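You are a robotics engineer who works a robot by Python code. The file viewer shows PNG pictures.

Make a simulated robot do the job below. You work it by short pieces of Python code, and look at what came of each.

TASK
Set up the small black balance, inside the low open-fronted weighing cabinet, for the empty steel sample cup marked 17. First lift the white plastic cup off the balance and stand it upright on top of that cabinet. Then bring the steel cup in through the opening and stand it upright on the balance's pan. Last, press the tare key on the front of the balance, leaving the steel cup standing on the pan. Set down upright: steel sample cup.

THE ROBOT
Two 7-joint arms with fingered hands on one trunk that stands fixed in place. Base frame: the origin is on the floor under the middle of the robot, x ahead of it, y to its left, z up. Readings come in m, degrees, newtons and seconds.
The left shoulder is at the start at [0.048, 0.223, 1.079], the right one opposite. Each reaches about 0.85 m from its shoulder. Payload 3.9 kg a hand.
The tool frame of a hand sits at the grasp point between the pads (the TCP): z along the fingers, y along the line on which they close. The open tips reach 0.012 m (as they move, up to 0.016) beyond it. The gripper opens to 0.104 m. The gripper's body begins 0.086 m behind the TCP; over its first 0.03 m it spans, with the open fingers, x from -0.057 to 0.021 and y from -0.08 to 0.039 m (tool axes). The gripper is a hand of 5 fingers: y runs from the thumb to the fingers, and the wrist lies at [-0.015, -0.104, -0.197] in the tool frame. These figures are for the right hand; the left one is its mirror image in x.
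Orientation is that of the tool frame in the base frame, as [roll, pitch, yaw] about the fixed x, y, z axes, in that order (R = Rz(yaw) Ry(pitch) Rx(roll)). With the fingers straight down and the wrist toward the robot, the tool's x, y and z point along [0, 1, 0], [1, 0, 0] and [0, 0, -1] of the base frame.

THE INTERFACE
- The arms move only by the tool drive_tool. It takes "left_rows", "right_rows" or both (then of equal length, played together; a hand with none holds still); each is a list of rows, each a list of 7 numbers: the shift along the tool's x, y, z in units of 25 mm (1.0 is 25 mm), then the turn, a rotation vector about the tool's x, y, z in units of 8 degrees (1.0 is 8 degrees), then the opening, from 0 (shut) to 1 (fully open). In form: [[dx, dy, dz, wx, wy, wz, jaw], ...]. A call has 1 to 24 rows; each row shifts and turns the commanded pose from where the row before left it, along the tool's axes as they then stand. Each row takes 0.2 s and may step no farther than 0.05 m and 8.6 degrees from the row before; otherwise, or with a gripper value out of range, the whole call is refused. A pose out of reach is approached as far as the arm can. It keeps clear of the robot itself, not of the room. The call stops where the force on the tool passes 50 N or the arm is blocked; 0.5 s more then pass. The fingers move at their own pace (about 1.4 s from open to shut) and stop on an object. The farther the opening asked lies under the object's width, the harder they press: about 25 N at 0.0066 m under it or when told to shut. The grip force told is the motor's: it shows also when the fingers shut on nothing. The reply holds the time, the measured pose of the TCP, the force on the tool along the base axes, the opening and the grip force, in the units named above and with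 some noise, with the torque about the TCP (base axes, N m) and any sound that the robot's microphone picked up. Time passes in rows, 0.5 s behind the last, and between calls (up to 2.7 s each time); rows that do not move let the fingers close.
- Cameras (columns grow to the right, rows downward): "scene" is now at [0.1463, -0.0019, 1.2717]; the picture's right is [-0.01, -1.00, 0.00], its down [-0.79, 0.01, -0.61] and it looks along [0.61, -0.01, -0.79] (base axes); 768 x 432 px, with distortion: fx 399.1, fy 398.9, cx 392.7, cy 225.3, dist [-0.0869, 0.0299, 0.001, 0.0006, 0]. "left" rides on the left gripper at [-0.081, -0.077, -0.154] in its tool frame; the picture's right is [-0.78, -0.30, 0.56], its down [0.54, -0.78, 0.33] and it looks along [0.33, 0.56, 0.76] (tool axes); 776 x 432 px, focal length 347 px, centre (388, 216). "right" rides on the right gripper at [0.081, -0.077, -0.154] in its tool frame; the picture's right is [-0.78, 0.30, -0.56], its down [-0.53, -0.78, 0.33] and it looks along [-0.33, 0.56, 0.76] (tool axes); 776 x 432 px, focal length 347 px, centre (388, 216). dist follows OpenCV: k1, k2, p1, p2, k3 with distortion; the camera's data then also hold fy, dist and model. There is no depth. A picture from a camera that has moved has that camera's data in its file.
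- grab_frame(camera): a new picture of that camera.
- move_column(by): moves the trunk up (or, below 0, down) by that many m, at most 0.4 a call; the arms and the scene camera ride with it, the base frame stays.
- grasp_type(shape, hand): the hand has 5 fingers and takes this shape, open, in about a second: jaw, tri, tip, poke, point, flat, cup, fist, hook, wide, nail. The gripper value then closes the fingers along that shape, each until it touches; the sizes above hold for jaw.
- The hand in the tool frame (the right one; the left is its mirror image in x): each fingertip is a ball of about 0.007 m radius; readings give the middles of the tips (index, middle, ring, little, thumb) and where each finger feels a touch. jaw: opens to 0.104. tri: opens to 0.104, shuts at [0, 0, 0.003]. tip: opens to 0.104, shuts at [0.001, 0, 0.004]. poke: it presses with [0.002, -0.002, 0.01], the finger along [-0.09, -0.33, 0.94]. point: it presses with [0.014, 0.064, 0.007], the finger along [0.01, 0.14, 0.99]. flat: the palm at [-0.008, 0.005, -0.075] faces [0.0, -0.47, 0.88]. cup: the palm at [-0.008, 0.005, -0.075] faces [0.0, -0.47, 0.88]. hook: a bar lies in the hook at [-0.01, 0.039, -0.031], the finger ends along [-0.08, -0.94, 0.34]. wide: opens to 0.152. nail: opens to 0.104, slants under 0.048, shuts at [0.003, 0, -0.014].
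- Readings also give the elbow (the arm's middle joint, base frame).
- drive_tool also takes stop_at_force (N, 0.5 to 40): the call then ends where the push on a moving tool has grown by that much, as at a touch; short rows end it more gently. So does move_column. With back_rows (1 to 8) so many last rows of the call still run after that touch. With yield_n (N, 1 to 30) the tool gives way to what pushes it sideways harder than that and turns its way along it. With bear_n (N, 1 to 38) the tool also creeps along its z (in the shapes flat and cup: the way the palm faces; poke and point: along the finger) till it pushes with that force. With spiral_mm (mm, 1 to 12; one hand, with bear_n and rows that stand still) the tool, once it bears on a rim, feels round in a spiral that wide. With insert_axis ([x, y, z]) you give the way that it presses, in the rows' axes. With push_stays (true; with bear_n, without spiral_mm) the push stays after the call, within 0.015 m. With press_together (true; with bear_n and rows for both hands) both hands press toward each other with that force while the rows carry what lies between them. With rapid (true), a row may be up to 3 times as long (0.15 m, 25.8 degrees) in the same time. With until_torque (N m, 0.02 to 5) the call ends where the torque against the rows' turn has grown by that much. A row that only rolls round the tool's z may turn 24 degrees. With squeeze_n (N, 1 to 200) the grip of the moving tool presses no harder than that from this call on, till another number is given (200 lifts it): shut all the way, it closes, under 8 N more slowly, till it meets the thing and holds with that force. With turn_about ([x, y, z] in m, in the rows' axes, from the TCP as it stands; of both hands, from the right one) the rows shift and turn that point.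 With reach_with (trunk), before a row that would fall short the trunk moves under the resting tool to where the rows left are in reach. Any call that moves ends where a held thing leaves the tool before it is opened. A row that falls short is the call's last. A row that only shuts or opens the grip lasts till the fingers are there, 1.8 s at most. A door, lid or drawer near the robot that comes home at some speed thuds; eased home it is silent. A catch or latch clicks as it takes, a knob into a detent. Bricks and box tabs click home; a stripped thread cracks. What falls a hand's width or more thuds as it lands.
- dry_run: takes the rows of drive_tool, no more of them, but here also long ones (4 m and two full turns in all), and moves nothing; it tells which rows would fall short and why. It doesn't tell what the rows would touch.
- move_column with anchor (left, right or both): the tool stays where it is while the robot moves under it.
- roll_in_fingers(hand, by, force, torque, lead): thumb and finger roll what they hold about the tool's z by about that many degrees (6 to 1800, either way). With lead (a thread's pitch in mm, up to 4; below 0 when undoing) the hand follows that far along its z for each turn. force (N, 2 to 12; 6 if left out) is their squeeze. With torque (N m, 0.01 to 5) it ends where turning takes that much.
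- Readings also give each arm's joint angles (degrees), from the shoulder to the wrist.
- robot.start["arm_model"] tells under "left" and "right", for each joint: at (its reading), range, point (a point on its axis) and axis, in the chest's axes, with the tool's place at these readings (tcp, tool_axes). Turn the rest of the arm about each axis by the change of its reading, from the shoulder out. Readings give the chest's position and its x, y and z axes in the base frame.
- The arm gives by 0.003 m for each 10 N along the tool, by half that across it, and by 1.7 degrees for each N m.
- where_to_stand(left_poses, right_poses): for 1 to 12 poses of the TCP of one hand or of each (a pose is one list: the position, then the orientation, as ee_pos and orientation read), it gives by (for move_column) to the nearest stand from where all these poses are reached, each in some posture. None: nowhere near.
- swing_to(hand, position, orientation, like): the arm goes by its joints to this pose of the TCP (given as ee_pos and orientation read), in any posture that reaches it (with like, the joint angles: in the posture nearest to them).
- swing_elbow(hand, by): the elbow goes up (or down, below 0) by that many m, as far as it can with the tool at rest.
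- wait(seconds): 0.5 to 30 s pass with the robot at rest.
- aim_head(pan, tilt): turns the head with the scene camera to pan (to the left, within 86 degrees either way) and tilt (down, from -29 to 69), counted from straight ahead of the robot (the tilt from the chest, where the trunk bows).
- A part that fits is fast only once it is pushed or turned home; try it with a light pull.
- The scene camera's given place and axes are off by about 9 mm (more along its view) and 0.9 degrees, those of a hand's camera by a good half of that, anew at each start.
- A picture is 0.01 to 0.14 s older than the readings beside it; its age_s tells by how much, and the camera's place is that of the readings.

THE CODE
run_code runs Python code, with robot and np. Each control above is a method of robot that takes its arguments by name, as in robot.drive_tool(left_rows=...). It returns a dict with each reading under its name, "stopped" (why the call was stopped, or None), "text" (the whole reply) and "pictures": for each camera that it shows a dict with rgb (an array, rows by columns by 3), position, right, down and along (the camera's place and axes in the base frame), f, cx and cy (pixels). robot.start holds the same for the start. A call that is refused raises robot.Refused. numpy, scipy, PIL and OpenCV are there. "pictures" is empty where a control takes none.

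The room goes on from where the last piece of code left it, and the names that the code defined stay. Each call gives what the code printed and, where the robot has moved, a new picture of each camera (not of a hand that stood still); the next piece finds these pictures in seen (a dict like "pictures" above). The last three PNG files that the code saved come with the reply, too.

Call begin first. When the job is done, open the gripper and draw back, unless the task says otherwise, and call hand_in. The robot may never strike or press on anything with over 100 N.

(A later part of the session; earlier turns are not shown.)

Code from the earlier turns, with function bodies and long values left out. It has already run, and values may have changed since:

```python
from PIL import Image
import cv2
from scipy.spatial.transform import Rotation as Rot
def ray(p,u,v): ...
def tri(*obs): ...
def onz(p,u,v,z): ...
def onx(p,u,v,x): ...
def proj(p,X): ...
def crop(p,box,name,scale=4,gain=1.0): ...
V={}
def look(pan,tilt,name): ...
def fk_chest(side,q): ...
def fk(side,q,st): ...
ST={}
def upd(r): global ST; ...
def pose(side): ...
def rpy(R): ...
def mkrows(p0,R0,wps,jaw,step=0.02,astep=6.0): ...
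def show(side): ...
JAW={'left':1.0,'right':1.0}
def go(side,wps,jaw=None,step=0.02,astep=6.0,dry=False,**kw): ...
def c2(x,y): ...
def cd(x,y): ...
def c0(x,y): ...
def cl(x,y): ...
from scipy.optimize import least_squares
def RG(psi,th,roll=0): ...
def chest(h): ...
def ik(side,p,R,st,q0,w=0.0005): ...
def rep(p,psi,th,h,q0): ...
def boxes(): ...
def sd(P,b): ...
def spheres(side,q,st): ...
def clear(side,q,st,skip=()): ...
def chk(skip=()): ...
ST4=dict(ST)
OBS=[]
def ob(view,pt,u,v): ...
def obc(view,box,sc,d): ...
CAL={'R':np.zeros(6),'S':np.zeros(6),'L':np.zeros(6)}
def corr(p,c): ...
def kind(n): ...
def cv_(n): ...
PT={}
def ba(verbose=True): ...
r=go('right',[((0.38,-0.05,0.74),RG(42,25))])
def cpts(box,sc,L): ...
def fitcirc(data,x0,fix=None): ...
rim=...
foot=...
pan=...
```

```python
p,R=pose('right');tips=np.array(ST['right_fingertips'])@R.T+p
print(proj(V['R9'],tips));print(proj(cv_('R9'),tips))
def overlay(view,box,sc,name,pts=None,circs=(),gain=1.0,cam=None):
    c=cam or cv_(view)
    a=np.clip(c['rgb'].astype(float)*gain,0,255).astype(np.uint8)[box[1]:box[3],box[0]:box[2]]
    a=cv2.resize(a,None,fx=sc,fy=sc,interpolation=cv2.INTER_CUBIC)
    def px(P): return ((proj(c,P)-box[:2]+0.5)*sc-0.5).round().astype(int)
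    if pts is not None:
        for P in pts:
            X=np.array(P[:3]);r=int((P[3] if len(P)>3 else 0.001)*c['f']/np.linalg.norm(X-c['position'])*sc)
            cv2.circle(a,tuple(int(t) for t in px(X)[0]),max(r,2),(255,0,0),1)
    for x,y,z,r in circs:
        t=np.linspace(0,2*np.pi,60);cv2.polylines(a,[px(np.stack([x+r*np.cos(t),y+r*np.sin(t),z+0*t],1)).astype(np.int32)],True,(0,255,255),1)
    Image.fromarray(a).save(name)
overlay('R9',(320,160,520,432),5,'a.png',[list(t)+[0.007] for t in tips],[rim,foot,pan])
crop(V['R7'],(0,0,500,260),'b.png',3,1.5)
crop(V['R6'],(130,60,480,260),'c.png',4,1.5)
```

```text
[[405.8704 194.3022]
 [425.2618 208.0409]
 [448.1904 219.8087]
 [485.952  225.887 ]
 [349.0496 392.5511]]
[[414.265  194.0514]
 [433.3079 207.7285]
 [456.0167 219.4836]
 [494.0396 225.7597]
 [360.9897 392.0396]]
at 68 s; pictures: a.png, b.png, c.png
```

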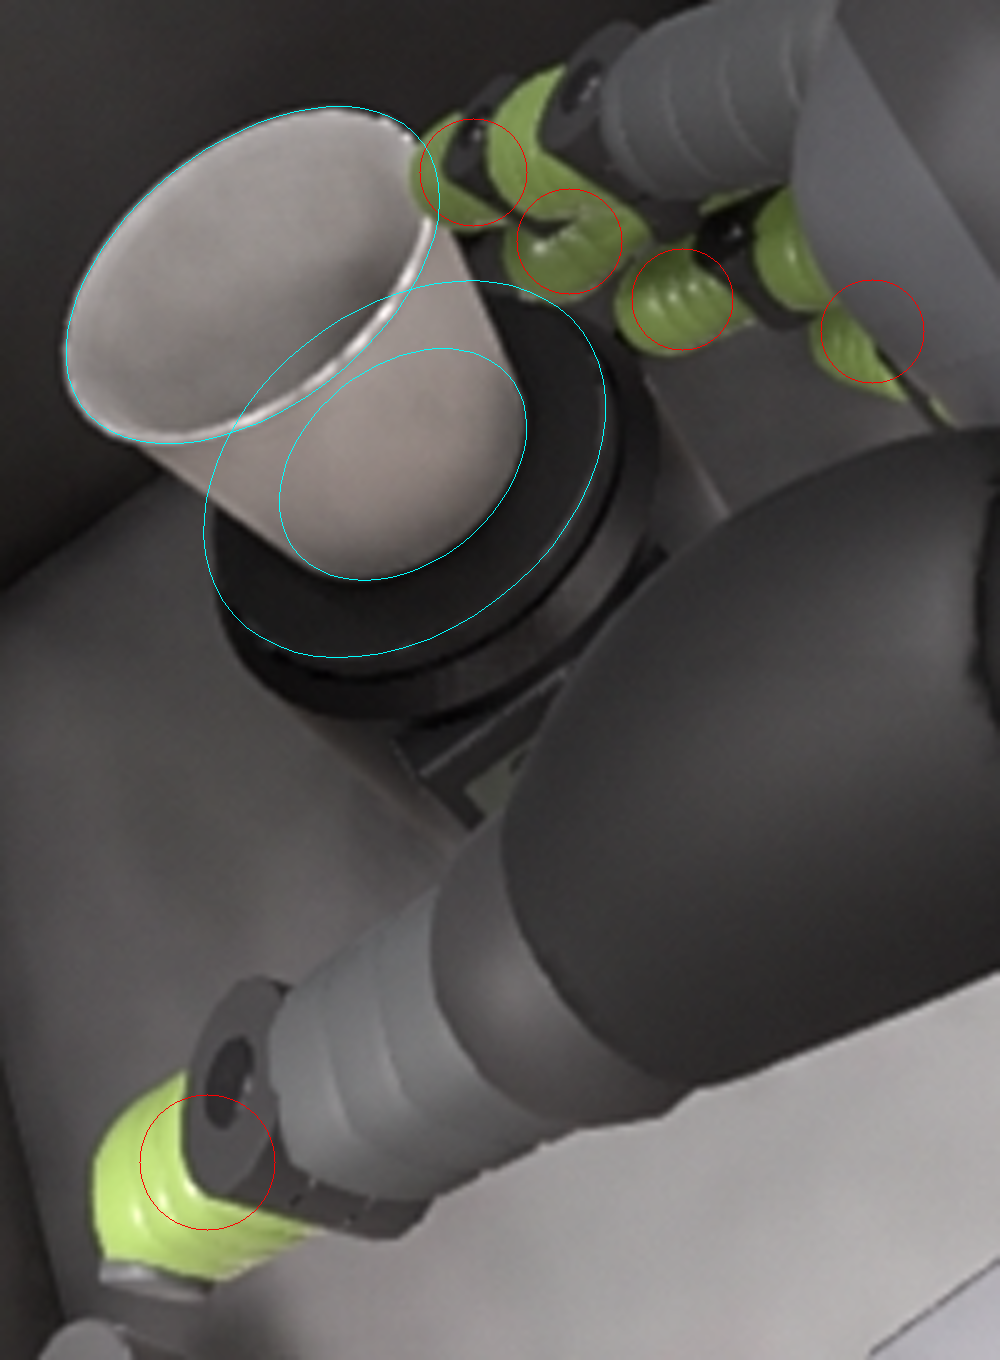

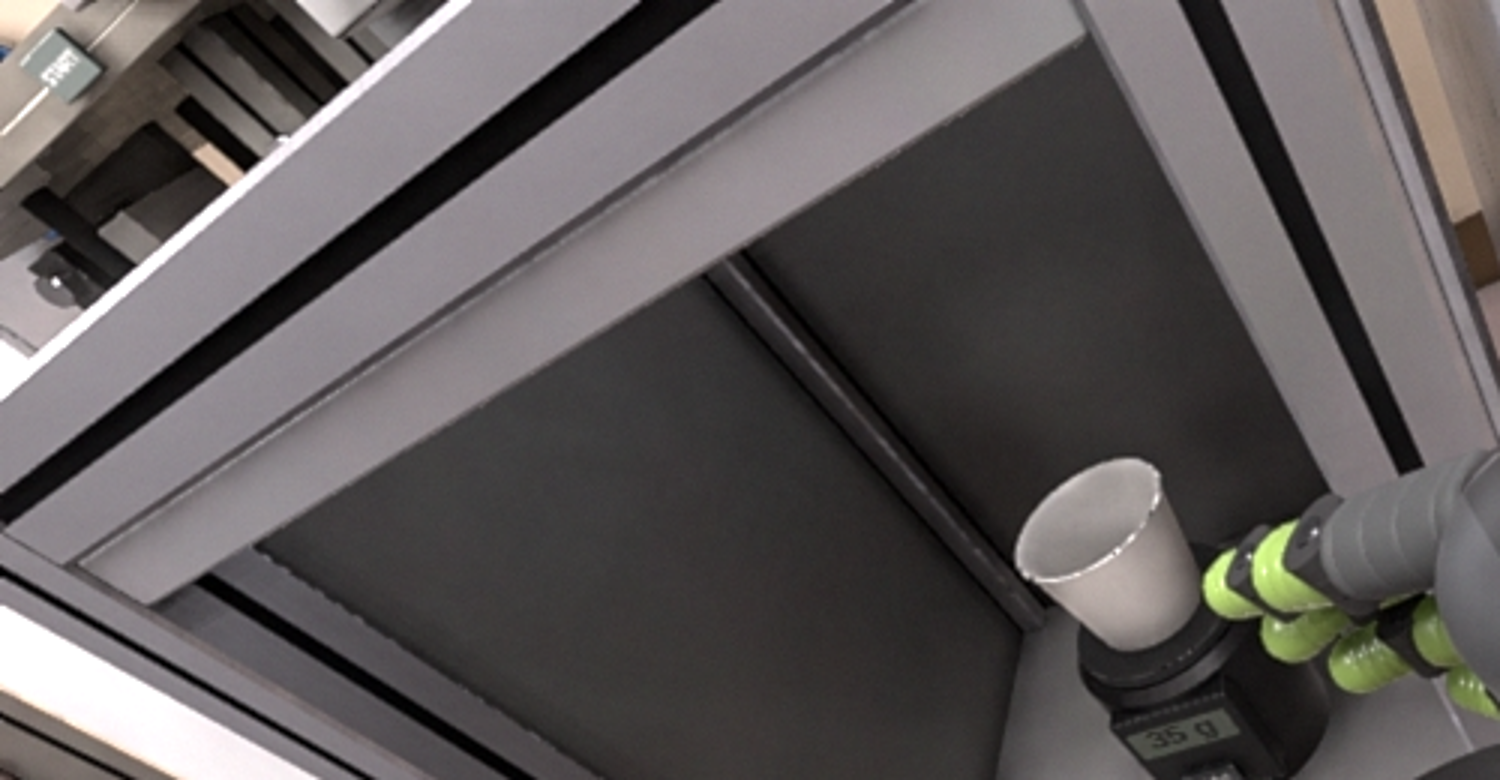

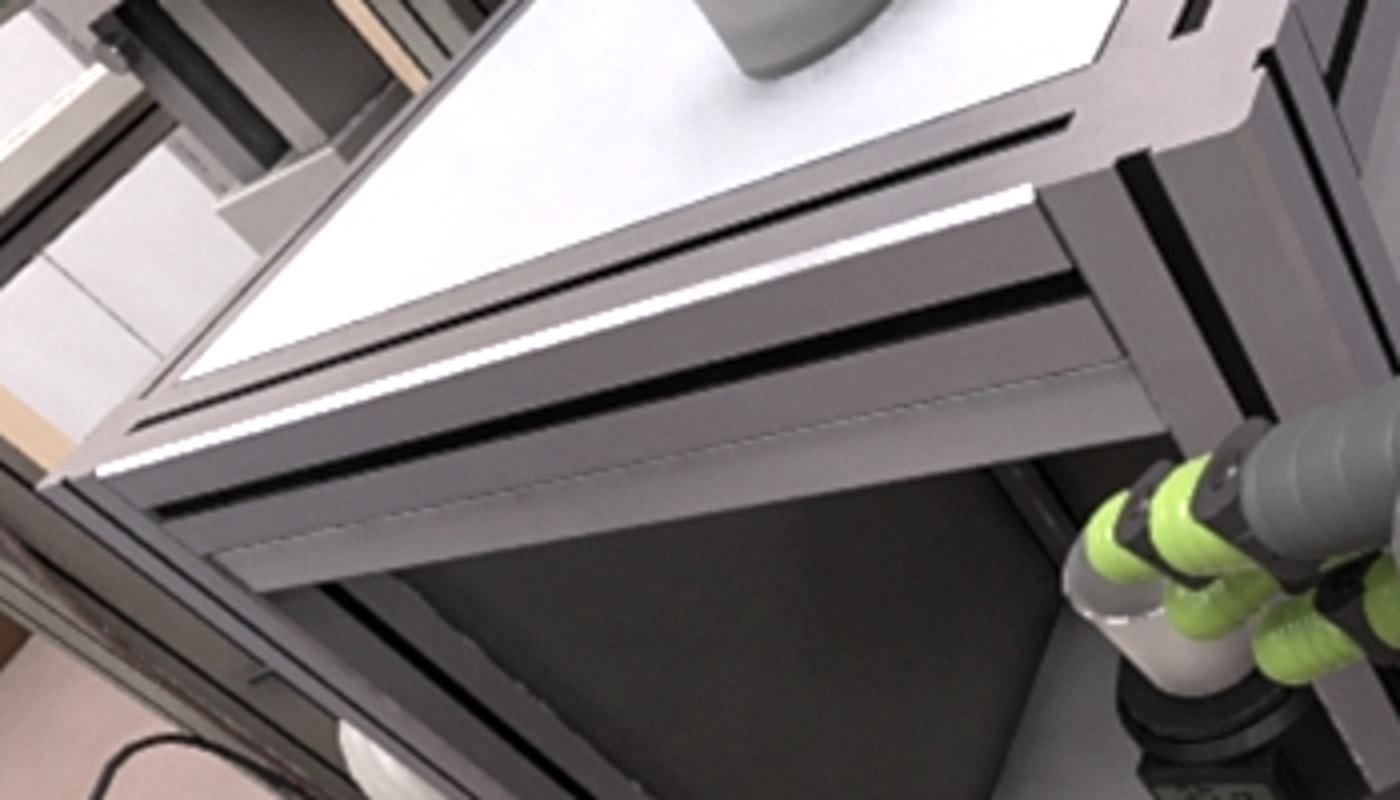

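```python
obc('R6',(130,60),4,{'pFL':(178,380),'pFR':(1095,63),'gFL':(132,430),'gFR':(1072,120),'gRF':(1182,35),'beamL':(262,593),'beamR':(1168,433)})
obc('R7',(0,0),3,{'beamL':(148,605),'beamR':(1087,35)})
obc('S5',(210,35),4,{'beamR':(1077,795)})
ob('d68','beamL',280,78)
TIPS=tips[:3].copy();TIPUV=np.array([[412.7,194.3],[431.5,209.5],[454.3,220.2]])
PV={}
def cv_(n): return corr(corr(V[n],CAL[kind(n)]),PV.get(n,np.zeros(6)))
def ba(verbose=True):
    names=sorted({o[1] for o in OBS if sum(1 for b in OBS if b[1]==o[1])>=2});views=sorted({o[0] for o in OBS})
    X0=np.array([tri(*[(cv_(v),u,w) for v,pt,u,w in OBS if pt==n])[0] for n in names]);nv=len(views)
    idx={v:([names.index(o[1]) for o in OBS if o[0]==v and o[1] in names],np.array([o[2:] for o in OBS if o[0]==v and o[1] in names])) for v in views}
    top=[i for i,n in enumerate(names) if n in('pFL','pFR','pBL','pBR','gFL','gFR','gBL','gBR','gLF','gLB','gRF','gRB')]
    def f(x):
        cal={'R':x[:6],'S':x[6:12],'L':x[12:18]};pv=x[18:18+6*nv].reshape(-1,6);X=x[18+6*nv:].reshape(-1,3);res=[]
        for j,v in enumerate(views):
            if len(idx[v][0]): res+=list(((proj(corr(corr(V[v],cal[kind(v)]),pv[j]),X[idx[v][0]])-idx[v][1])/0.5).ravel())
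        f.n=len(res)
        res+=list(((proj(corr(V['R9'],cal['R']),TIPS)-TIPUV)/1.5).ravel())
        res+=list((X[top,2]-X[top,2].mean())/0.0007)
        for k,s in (('R',0.6),('S',1),('L',0.6)): res+=list(cal[k][:3]/(0.006*s))+list(cal[k][3:]/(0.01*s))
        res+=list((pv/[0.0008,0.0008,0.0008,0.002,0.002,0.002]).ravel())
        return np.array(res)
    r=least_squares(f,np.r_[CAL['R'],CAL['S'],CAL['L'],np.zeros(6*nv),X0.ravel()],loss='soft_l1',x_scale=0.01,max_nfev=25)
    CAL.update({'R':r.x[:6],'S':r.x[6:12],'L':r.x[12:18]})
    for j,v in enumerate(views): PV[v]=r.x[18+6*j:24+6*j]
    for n,X in zip(names,r.x[18+6*nv:].reshape(-1,3)): PT[n]=X
    e=f(r.x);e=e[:f.n]*0.5
    print('rms px',np.sqrt((e**2).mean()).round(2),'max',np.abs(e).max().round(1));print({k:(v[:3].round(4),np.degrees(v[3:]).round(2)) for k,v in CAL.items()})
    if verbose:
        for n in names: print(n,PT[n])
ba()
DR={'R7':cpts((300,130),7,[(268,390),(300,305),(400,205),(520,155),(590,178),(610,225),(570,315),(480,400),(360,448),(295,437)]),
 'R8':cpts((300,150),7,[(104,400),(140,305),(260,180),(420,110),(505,135),(533,195),(490,310),(370,425),(220,486),(135,465)]),
 'R9':cpts((300,150),6,[(195,490),(230,380),(350,250),(510,187),(600,207),(600,420),(480,535),(340,594),(240,572)])}
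DF={'R7':cpts((300,130),7,[(490,597),(545,610),(620,585),(680,530),(700,480)]),
 'R8':cpts((300,150),7,[(400,655),(460,672),(550,640),(630,560),(660,480)]),
 'R9':cpts((300,150),6,[(500,745),(560,758),(650,725),(725,645),(750,560)])}
DP={'R7':cpts((300,130),7,[(440,655),(500,675),(610,652),(680,605)]),
 'R8':cpts((300,150),7,[(330,720),(400,752),(540,728),(620,680),(710,580),(745,500),(740,410)]),
 'R9':cpts((300,150),6,[(420,822),(500,855),(600,838),(720,770),(800,690),(845,580),(835,500)])}
rim=fitcirc(DR,rim);foot=fitcirc(DF,foot);pan=fitcirc(DP,pan)
```

```text
rms px 0.25 max 1.0
{'R': (array([-0.0036, -0.001 ,  0.0025]), array([-0.18, -0.06,  0.03])), 'S': (array([-0.0098, -0.0011,  0.0132]), array([ 0.13, -0.5 , -0.16])), 'L': (array([ 0.0004,  0.0036, -0.0027]), array([-0.1 ,  0.08,  0.09]))}
beamL [0.3518 0.1226 0.8992]
beamR [ 0.3279 -0.2126  0.8996]
dBL [ 0.477  -0.0299  0.5503]
dBR [ 0.4725 -0.088   0.551 ]
dTL [ 0.4772 -0.0301  0.5736]
dTR [ 0.4747 -0.0876  0.5711]
gBL [0.7297 0.1005 0.959 ]
gBR [ 0.7054 -0.2414  0.9589]
gFL [0.3704 0.126  0.9587]
gFR [ 0.3463 -0.2166  0.9587]
gLB [0.7126 0.1206 0.9591]
gLF [0.39   0.143  0.9591]
gRB [ 0.6847 -0.2581  0.9591]
gRF [ 0.363  -0.2358  0.959 ]
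key [ 0.4707 -0.058   0.5235]
pBL [0.7125 0.1005 0.9587]
pBR [ 0.6873 -0.2386  0.9591]
pFL [0.3898 0.1231 0.959 ]
pFR [ 0.3658 -0.2166  0.9587]
panelBL [ 0.4813 -0.0244  0.5044]
panelTL [ 0.4831 -0.0244  0.5784]
panelTR [ 0.4741 -0.0929  0.5817]
post [0.4374 0.0984 0.5565]
rim [ 0.4457 -0.1199  1.0306]
sillL [0.3884 0.1224 0.4801]
sillR [ 0.3616 -0.214   0.4928]
[ 0.5353 -0.0633  0.6722  0.0433] rms 0.0005
[ 0.5348 -0.0626  0.6029  0.0311] rms 0.0005
[ 0.5377 -0.0625  0.6006  0.0503] rms 0.0007
at 68 s; pictures: none, as the robot has not moved
```

```python
CY=np.radians(-4.1);CO=np.array([0.338,-0.045,0]);CR=Rot.from_euler('z',CY).as_matrix()
ZT=0.959;ZF=0.49;ZB=0.897
def boxes():
    W=0.21;D=0.405
    return {'top':([0,-W,ZB],[D,W,ZT]),'base':([-0.03,-W,0],[D,W,ZF]),'left':([0,W-0.04,0],[D,W,ZT]),'right':([0,-W,0],[D,-W+0.04,ZT]),'back':([D-0.04,-W,0],[D,W,ZT]),
     'tall':([0.07,-0.8,0],[0.9,-0.37,2]),'post':([0.07,0.135,0],[0.105,0.17,0.56]),'bal':([0.135,-0.065,0],[0.26,0.055,0.602])}
WC=np.array([0.5353,-0.063,0.602])
r=upd(robot.grasp_type(shape='tri',hand='right'));print(ST['right_fingertips'],ST['right_width'])
PSI=32
def hz(psi): return np.array([np.cos(np.radians(psi)),np.sin(np.radians(psi)),0])
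G=WC+[0,0,0.050]-0.004*hz(PSI)
pre=G-0.08*hz(PSI)
path=[((0.40,-0.07,0.68),RG(36,25)),(pre,RG(PSI,25))]
go('right',path+[(G,None)],dry=True)
r=go('right',path,step=0.015);chk()
```

```text
[[0.0093, 0.0583, 0.0036], [-0.0084, 0.0591, 0.0042], [-0.0242, -0.0073, -0.0536], [-0.0356, -0.0078, -0.0554], [0.0002, -0.0585, 0.0012]] 0.102
every row is in reach
right fingertips at the last pose, as now bent (base frame): [[0.568, -0.11, 0.658], [0.563, -0.114, 0.641], [0.478, -0.09, 0.651], [0.472, -0.091, 0.642], [0.502, -0.013, 0.65]]
right pos [0.4646, -0.1086, 0.6506] rpy [-179.8, -65.0, 32.2] F [-0.5, 0.1, 0.0] w 0.102 gf 0.0 q [-0.6, 10.1, -35.1, 76.8, 102.2, 37.9, -5.9] elbow [0.0205, -0.2704, 0.8499] stopped None
   clear [(0.012, 'bal', 'cup'), (0.016, 'right', 'knuck'), (0.07, 'top', 'cam')]
at 72 s; pictures: scene, right
```

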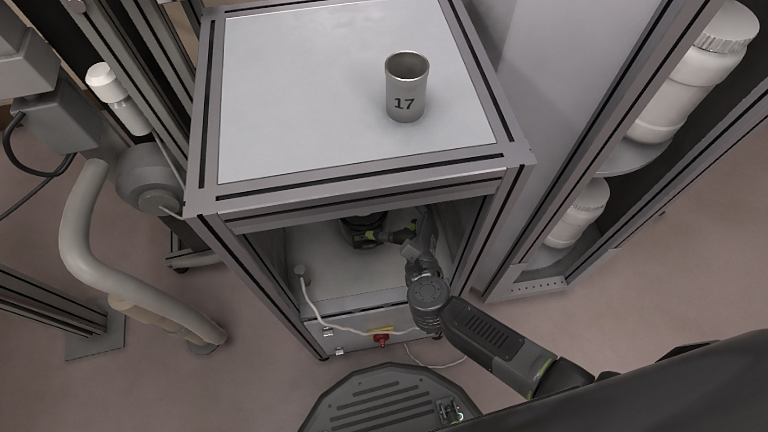

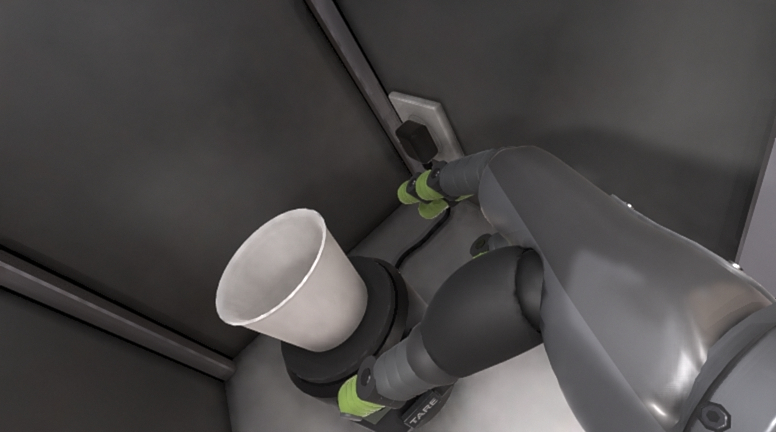

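```python
r=upd(robot.grasp_type(shape='jaw',hand='right'))
V['R10']=robot.grab_frame(camera='right')['pictures']['right']
overlay('R10',(200,180,480,432),5,'a.png',[PT['key']],[rim,foot,pan],gain=1.5)
```

```text
at 72 s; pictures: scene, a.png
```

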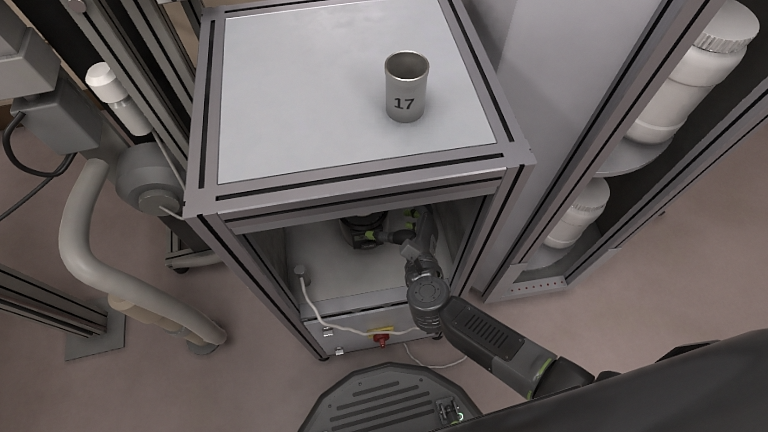

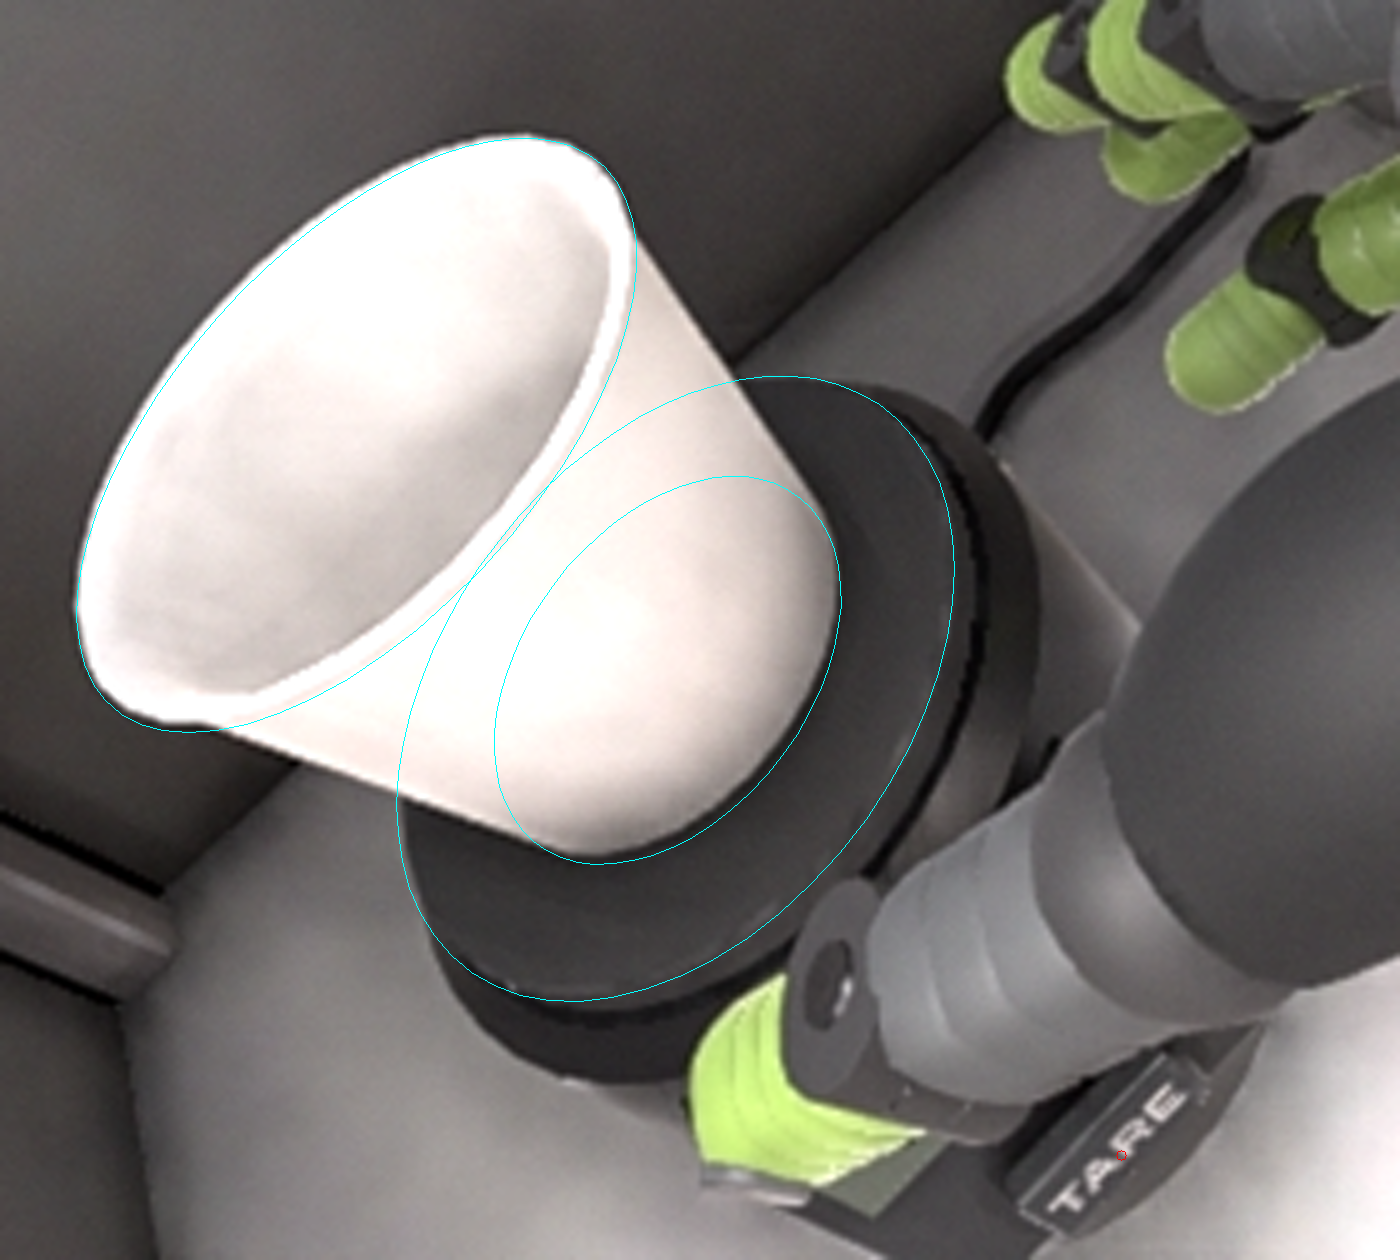

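```python
r=upd(robot.wait(seconds=1.0));print(ST['right_fingertips'],ST['right_shape'])
r=go('right',[(G-0.035*hz(PSI),RG(PSI,25))],step=0.008,stop_at_force=4);chk()
```

```text
[[0.0071, 0.0576, 0.0025], [-0.0116, 0.0588, 0.0042], [-0.0275, 0.0599, 0.0006], [-0.043, 0.0568, -0.0189], [-0.0003, -0.06, 0.0015]] jaw
right pos [0.502, -0.0846, 0.6509] rpy [-179.9, -65.1, 31.9] F [-0.3, 0.3, -0.2] w 0.1039 gf 0.1 q [5.6, 5.0, -35.0, 68.8, 101.7, 37.7, -6.1] elbow [0.0587, -0.2393, 0.8469] stopped None
   clear [(0.011, 'bal', 'cup'), (0.044, 'right', 'knuck'), (0.07, 'top', 'cam')]
at 76 s; pictures: scene, right
```

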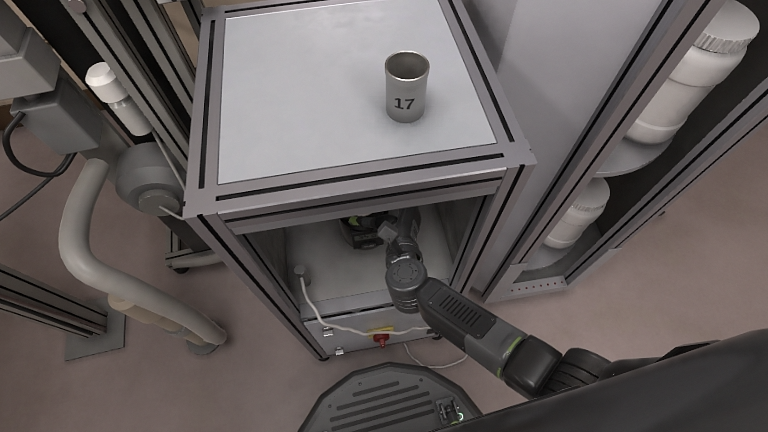

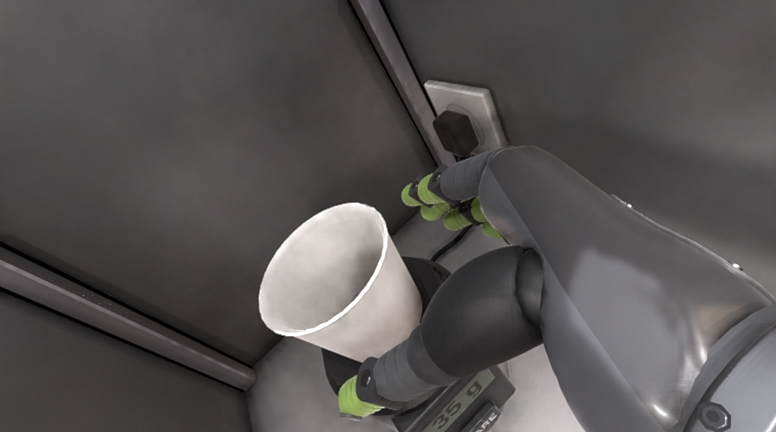

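```python
V['R11']=seen['right'];c=cv_('R11');p,R=pose('right')
def intool(u,v,x,c=c,p=p,R=R):
    o,d=ray(c,u,v);o=R.T@(o-p);d=R.T@d;return o+d*(x-o[0])/d[0]
for uv in [(345,385),(385,352),(420,322),(435,290),(470,262),(510,246),(430,388),(480,368),(540,342),(480,200),(500,237)]:
    print(uv,intool(*uv,0.0),intool(*uv,0.008))
Rg=RG(PSI,25)
for a in (90,120,135,150,180):
    P=np.array([rim[0],rim[1],rim[2]])+0.0433*hz(PSI+a);print(a,Rg.T@(P-G))
```

```text
(345, 385) [ 0.     -0.0519  0.0205] [ 0.008  -0.0542  0.0046]
(385, 352) [ 0.     -0.0366 -0.0069] [ 0.008  -0.0403 -0.0203]
(420, 322) [ 0.     -0.0244 -0.0276] [ 0.008  -0.0293 -0.039 ]
(435, 290) [ 0.     -0.0101 -0.0326] [ 0.008  -0.0163 -0.0435]
(470, 262) [ 0.     -0.0007 -0.0515] [ 0.008  -0.0078 -0.0606]
(510, 246) [ 0.      0.0008 -0.0714] [ 0.008  -0.0064 -0.0787]
(430, 388) [ 0.     -0.0506 -0.0434] [ 0.008  -0.053  -0.0533]
(480, 368) [ 0.     -0.0437 -0.0653] [ 0.008  -0.0467 -0.0731]
(540, 342) [ 0.     -0.0366 -0.0861] [ 0.008  -0.0403 -0.092 ]
(480, 200) [ 0.      0.034  -0.0502] [ 0.008   0.0237 -0.0595]
(500, 237) [ 0.      0.0069 -0.0659] [ 0.008  -0.0009 -0.0737]
90 [ 0.0199 -0.0431 -0.0051]
120 [ 0.0108 -0.0373 -0.0247]
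135 [ 0.007  -0.0304 -0.0328]
150 [ 0.0041 -0.0214 -0.0391]
180 [ 0.0016  0.0002 -0.0443]
at 76 s; pictures: none, as the robot has not moved
```

```python
crop(V['S4'],(570,40,768,190),'a.png',6,1.5)
p4=np.array(ST4['right_ee_pos']);R4=Rot.from_euler('xyz',ST4['right_orientation'],degrees=True).as_matrix()
cs=cv_('S4');print(R4.T@(cs['position']-p4))
overlay('S4',(570,40,768,190),6,'a.png',[list(p4+R4@np.array(t))+[0.007] for t in ST4['right_fingertips']]+[list(p4+R4@Rg.T@(np.array(rim[:3])+0.0433*hz(a)-G)) for a in range(0,360,10)],gain=1.5)
```

```text
[ 0.3727 -0.3057 -0.0024]
at 76 s; pictures: a.png
```

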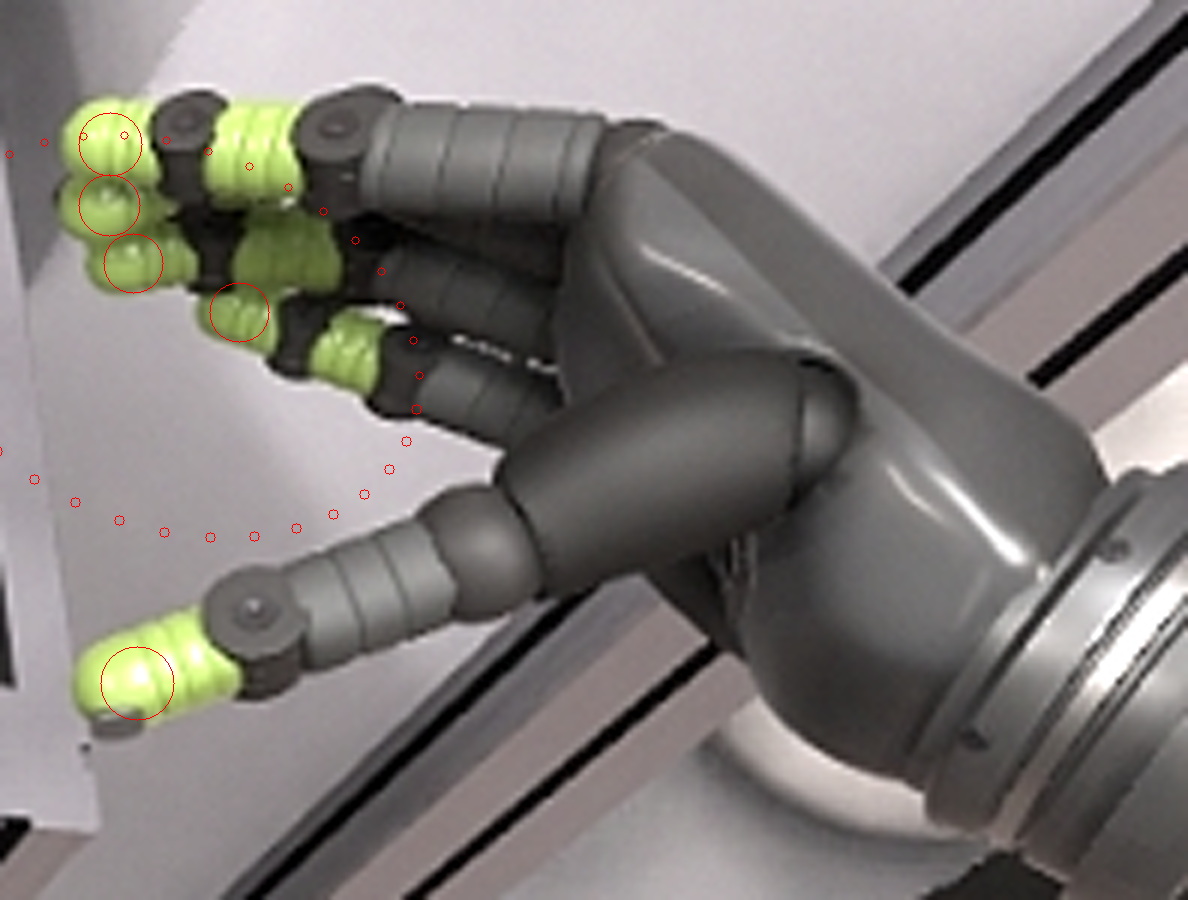

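```python
r=go('right',[(G+[0,0,0.001],RG(PSI,25))],step=0.006,stop_at_force=3);chk()
print([l for l in r['text'].split('\n') if 'touch' in l])
V['R12']=robot.grab_frame(camera='right')['pictures']['right']
overlay('R12',(260,150,560,432),4,'a.png',None,[rim,foot,pan],gain=1.0)
```

```text
right pos [0.5321, -0.0646, 0.6515] rpy [-179.9, -65.1, 31.9] F [0.1, 0.2, 0.0] w 0.1039 gf 0.0 q [10.9, 1.2, -34.9, 61.7, 100.7, 37.3, -5.1] elbow [0.0886, -0.218, 0.8518] stopped None
   clear [(0.013, 'bal', 'cup'), (0.065, 'right', 'knuck'), (0.069, 'top', 'cam')]
[]
at 78 s; pictures: scene, right, a.png
```

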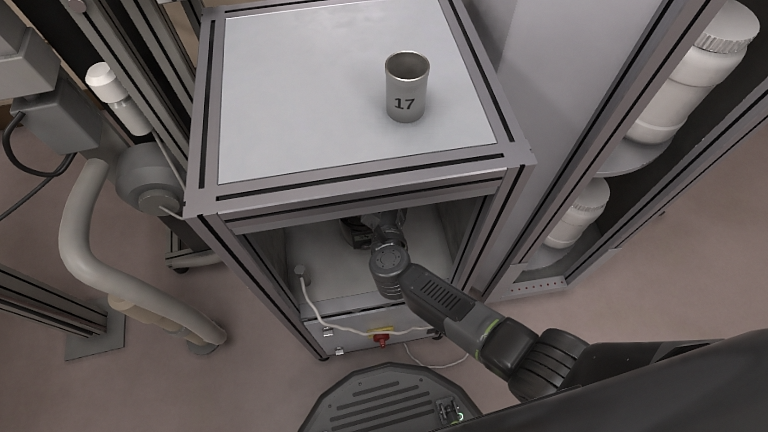

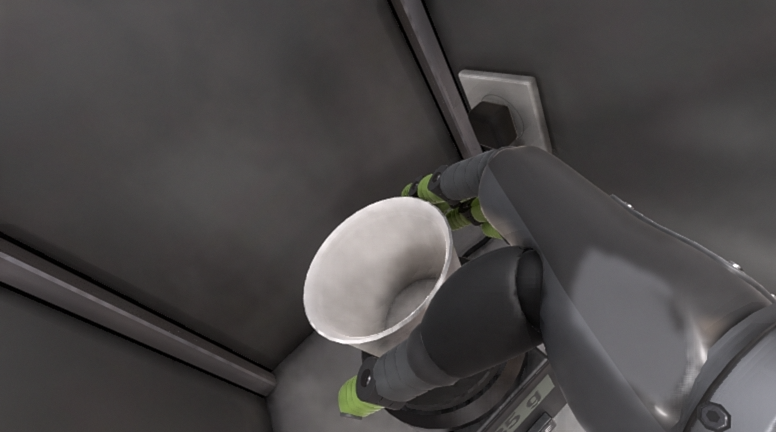

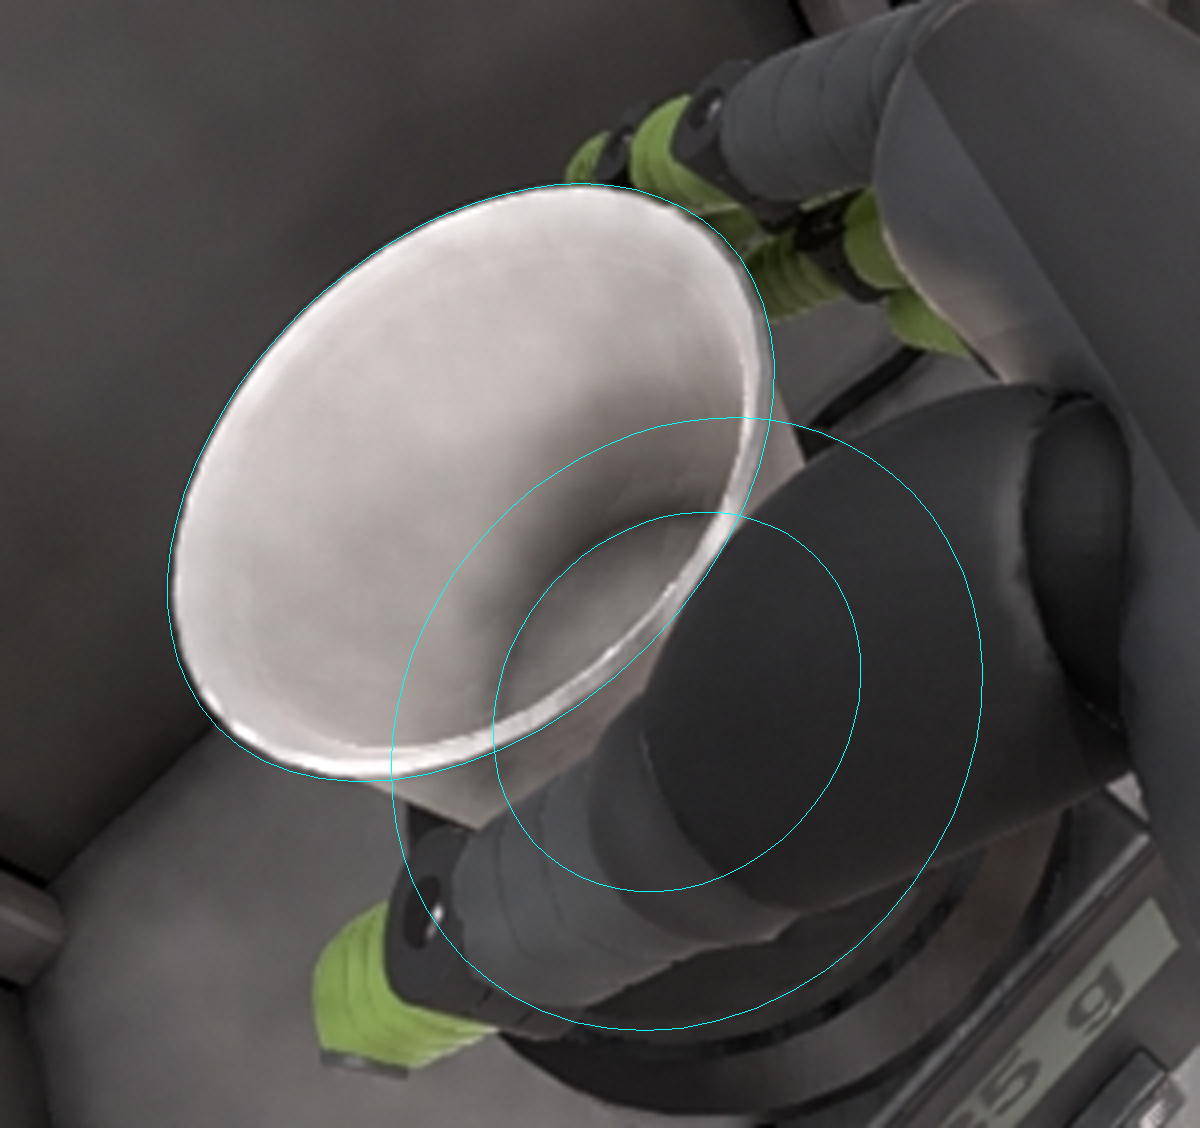

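```python
def hold(side,jaw,n=1,**kw):
    JAW[side]=jaw
    r=upd(robot.drive_tool(**{side+'_rows':[[0,0,0,0,0,0,jaw]]*n},**kw));show(side);return r
def extra(r): print([l for l in r['text'].split('\n') if any(k in l for k in('touch','sound','fingertips','feel','slip','held')) and not l.startswith('left')])
r=hold('right',0.85,1,squeeze_n=6)
r=hold('right',0.60,5,squeeze_n=6);print(r['text'])
```

```text
right pos [0.5326, -0.0649, 0.6513] rpy [-179.9, -65.1, 31.9] F [0.6, 0.5, 0.1] w 0.0887 gf 0.1 q [10.9, 1.2, -34.9, 61.6, 100.7, 37.3, -5.1] elbow [0.0886, -0.218, 0.8518] stopped None
right pos [0.5326, -0.065, 0.6512] rpy [-179.9, -65.1, 31.9] F [0.3, 0.2, -0.9] w 0.0724 gf 6.0 q [10.9, 1.2, -34.9, 61.6, 100.7, 37.3, -5.1] elbow [0.0886, -0.218, 0.8518] stopped None
time_s: 81.1
left_ee_pos: [0.2984, 0.4191, 1.3308]
left_orientation: [-180.0, 0.1, 90.0]
left_contact_force: [-0.1, 0.5, -0.2]
left_mean force: [0.07, -0.01, -0.08]
left_ft_torque: [-0.02, 0.0, -0.03]
left_width: 0.1037
left_gripper_force: 0.0
left_shape: jaw
left_fingertips: [[-0.0059, 0.0584, 0.003], [0.0108, 0.0594, 0.0039], [0.0283, 0.0599, 0.0002], [0.0431, 0.0567, -0.0192], [-0.0004, -0.0592, 0.0016]]
left_joint angles: [153.3, 73.8, -86.5, 97.1, 100.8, -115.4, 26.0]
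left_elbow: [0.0739, 0.5321, 1.2727]
right_ee_pos: [0.5326, -0.065, 0.6512]
right_orientation: [-179.9, -65.1, 31.9]
right_contact_force: [0.3, 0.2, -0.9]
right_mean force: [-0.01, 0.05, -0.17]
right_ft_torque: [-0.02, -0.01, 0.0]
right_width: 0.0724
right_gripper_force: 6.0
right_shape: jaw
right_fingertips: [[0.0064, 0.0439, 0.0035], [-0.0105, 0.0444, 0.0036], [-0.0271, 0.0389, 0.0003], [-0.0423, 0.0401, -0.0118], [0.0002, -0.0433, 0.0037]]
right_touch: [[0.0068, 0.04, -0.0006], [-0.0097, 0.0388, 0.003], -, -, [0.001, -0.0388, 0.0028]]
right_joint angles: [10.9, 1.2, -34.9, 61.6, 100.7, 37.3, -5.1]
right_elbow: [0.0886, -0.218, 0.8518]
right joints allow a turn about the tool's z of: [60.0, -250.0]
trunk travel left (down, up): [-0.29, 0.101]
chest position: [-0.0194, 0.0026, 1.1762]
chest axes: [[0.9993, -0.0001, -0.0385], [0.0, 1.0, -0.0019], [0.0385, 0.0019, 0.9993]]
head pan, tilt: [-15.1, 60.0]
at 81 s; pictures: scene, right
```

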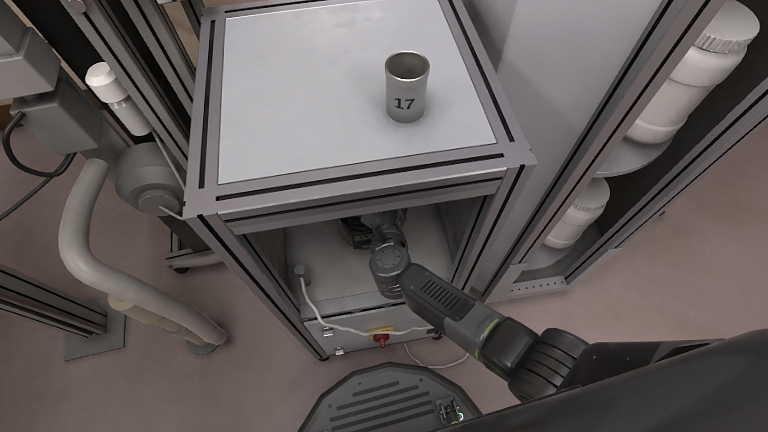

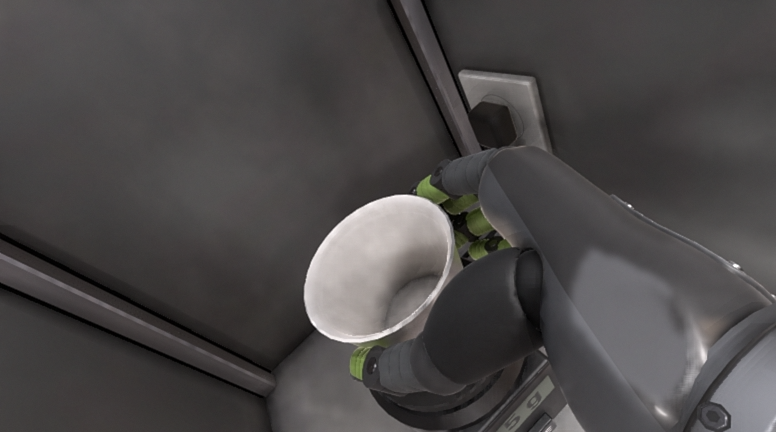

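```python
V['R13']=seen['right'];GW=np.array(ST['right_ee_pos'])
r=go('right',[(GW+[0,0,0.025],RG(PSI,25))],step=0.006);extra(r);chk()
```

```text
right pos [0.5316, -0.0648, 0.677] rpy [-179.9, -65.1, 31.9] F [-1.0, -0.1, -0.6] w 0.0721 gf 5.9 q [8.6, 1.6, -32.7, 69.4, 106.6, 37.1, -14.8] elbow [0.075, -0.2225, 0.8516] stopped None
['right_fingertips: [[0.0064, 0.0439, 0.0035], [-0.0105, 0.0444, 0.0036], [-0.0271, 0.0389, 0.0003], [-0.0423, 0.0401, -0.0118], [0.0002, -0.0433, 0.0037]]', 'right_touch: [[0.0077, 0.0403, -0.0001], [-0.0095, 0.0381, 0.0028], -, -, [0.0011, -0.0392, 0.003]]']
   clear [(0.038, 'bal', 'cup'), (0.043, 'top', 'cam'), (0.064, 'right', 'knuck')]
at 83 s; pictures: scene, right
```

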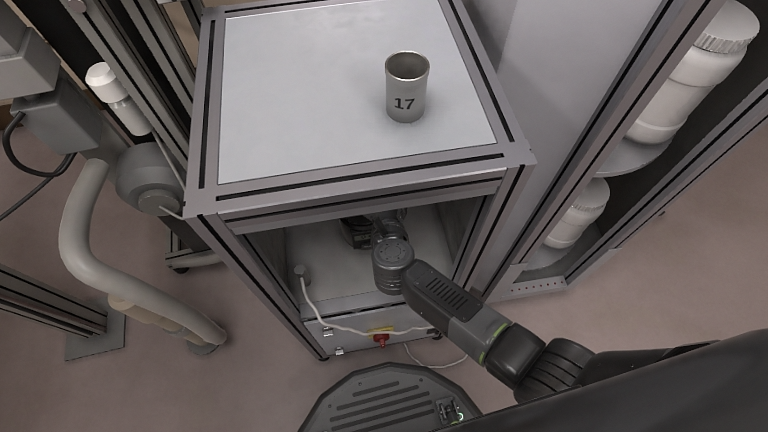

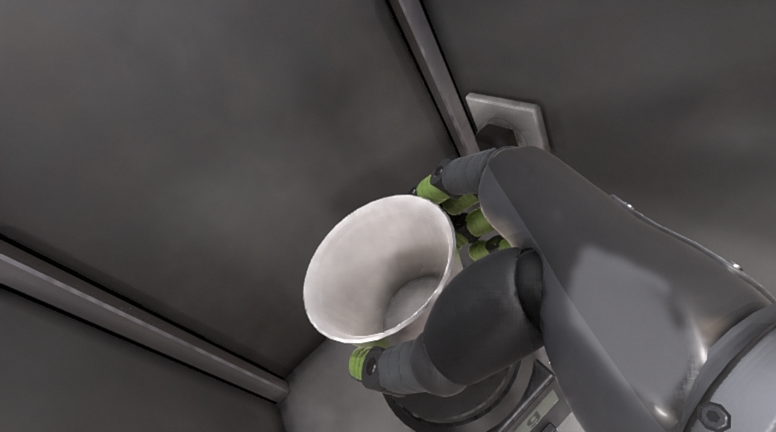

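```python
r=go('right',[((0.40,-0.06,0.68),RG(36,25))],step=0.012);chk()
if not r['stopped']:
    r=go('right',[((0.30,-0.08,0.71),RG(50,25))],step=0.012,astep=3);extra(r);chk()
```

```text
right pos [0.3995, -0.0608, 0.6813] rpy [179.9, -64.6, 36.0] F [0.0, 0.1, -0.1] w 0.0721 gf 5.8 q [-8.1, 11.8, -41.5, 89.8, 104.7, 44.0, -13.7] elbow [-0.0222, -0.2788, 0.8537] stopped None
   clear [(0.057, 'right', 'knuck'), (0.062, 'bal', 'tips'), (0.066, 'top', 'cam')]
right pos [0.3007, -0.0778, 0.7096] rpy [179.7, -64.8, 50.3] F [0.0, 0.4, -0.1] w 0.0721 gf 6.2 q [-20.5, 28.2, -43.8, 106.7, 101.1, 37.1, -10.6] elbow [-0.0778, -0.365, 0.8958] stopped None
['right_fingertips: [[0.0064, 0.0439, 0.0035], [-0.0105, 0.0444, 0.0036], [-0.0271, 0.0389, 0.0003], [-0.0423, 0.0401, -0.0118], [0.0002, -0.0433, 0.0037]]', 'right_touch: [[0.0066, 0.0402, 0.0003], [-0.0099, 0.0388, 0.0033], -, -, [0.0006, -0.0388, 0.0032]]']
   clear [(0.044, 'right', 'knuck'), (0.132, 'top', 'cam'), (0.145, 'bal', 'tips')]
at 88 s; pictures: scene, right
```

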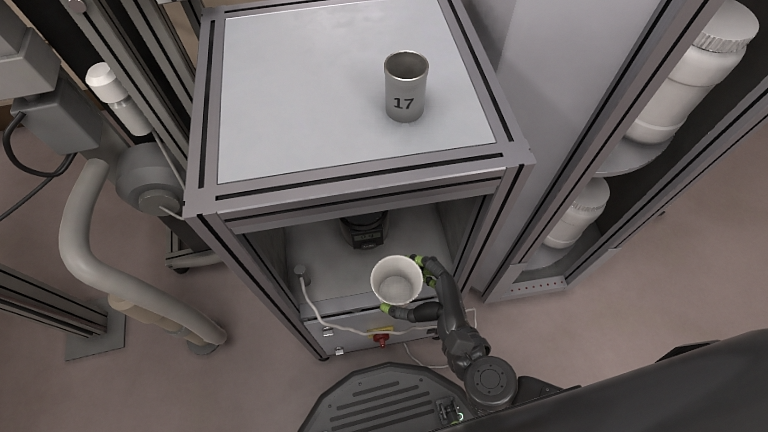

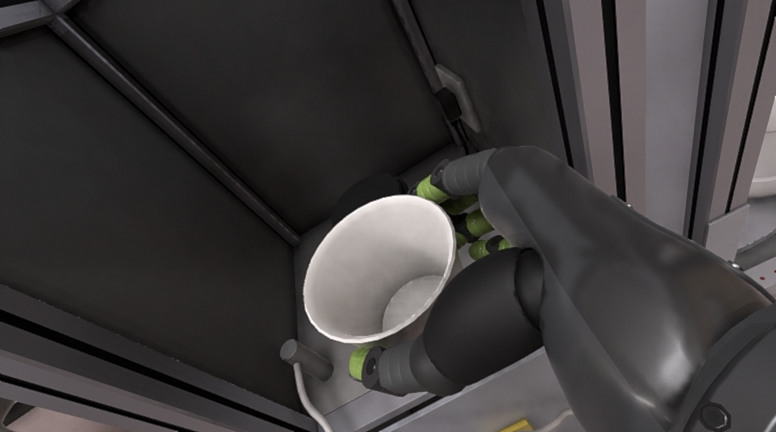

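```python
r=go('right',[((0.24,-0.12,0.75),RG(64,25)),((0.22,-0.18,0.78),RG(74,25))],step=0.012,astep=3);chk()
r=upd(robot.move_column(by=0.098,anchor='right'));show('right');chk();print(r['chest position'],r['trunk travel left (down, up)'])
up=[((0.215,-0.22,0.90),RG(85,25)),((0.215,-0.22,1.07),RG(90,25)),((0.30,-0.12,1.07),RG(78,25)),((0.35,0.0,1.07),RG(68,25)),((0.49,0.05,1.05),RG(48,25))]
p,R=pose('right');rows=mkrows(p,R,up,JAW['right'],0.04,8);print(len(rows));print(robot.dry_run(right_rows=rows)['text'])
```

```text
right pos [0.2202, -0.1804, 0.7803] rpy [-179.3, -65.0, 73.5] F [0.6, 0.0, -0.5] w 0.072 gf 5.6 q [-29.8, 69.6, -42.5, 121.5, 77.5, 31.8, 29.3] elbow [-0.0336, -0.5242, 1.0597] stopped None
   clear [(0.042, 'right', 'knuck'), (0.09, 'top', 'knuck'), (0.19, 'tall', 'knuck')]
right pos [0.2211, -0.1807, 0.7801] rpy [-179.9, -65.2, 73.9] F [0.1, 0.4, -0.3] w 0.0739 gf 5.6 q [-18.2, 56.3, -53.8, 98.5, 59.3, 33.1, 46.4] elbow [-0.0387, -0.4879, 1.0854] stopped None
   clear [(0.041, 'right', 'knuck'), (0.09, 'top', 'knuck'), (0.19, 'tall', 'knuck')]
[-0.0312, 0.0015, 1.2745] [-0.388, 0.003]
21
right hand would fall short: row 11, 12, 13, 14, 15, 16, 17, 18, 19, 20, 21 (row 11: joint 4 at its end (1 is at the shoulder); short by 0.034 m and 3.0 degrees; another posture of the arm reaches the last pose; with reach_with the robot looks for a place from which the rows are in reach)
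right fingertips at the last pose, as now bent (base frame): [[0.527, 0.024, 1.054], [0.521, 0.02, 1.039], [0.511, 0.015, 1.026], [0.5, 0.002, 1.018], [0.459, 0.082, 1.05]]
at 94 s; pictures: scene, right, left
```

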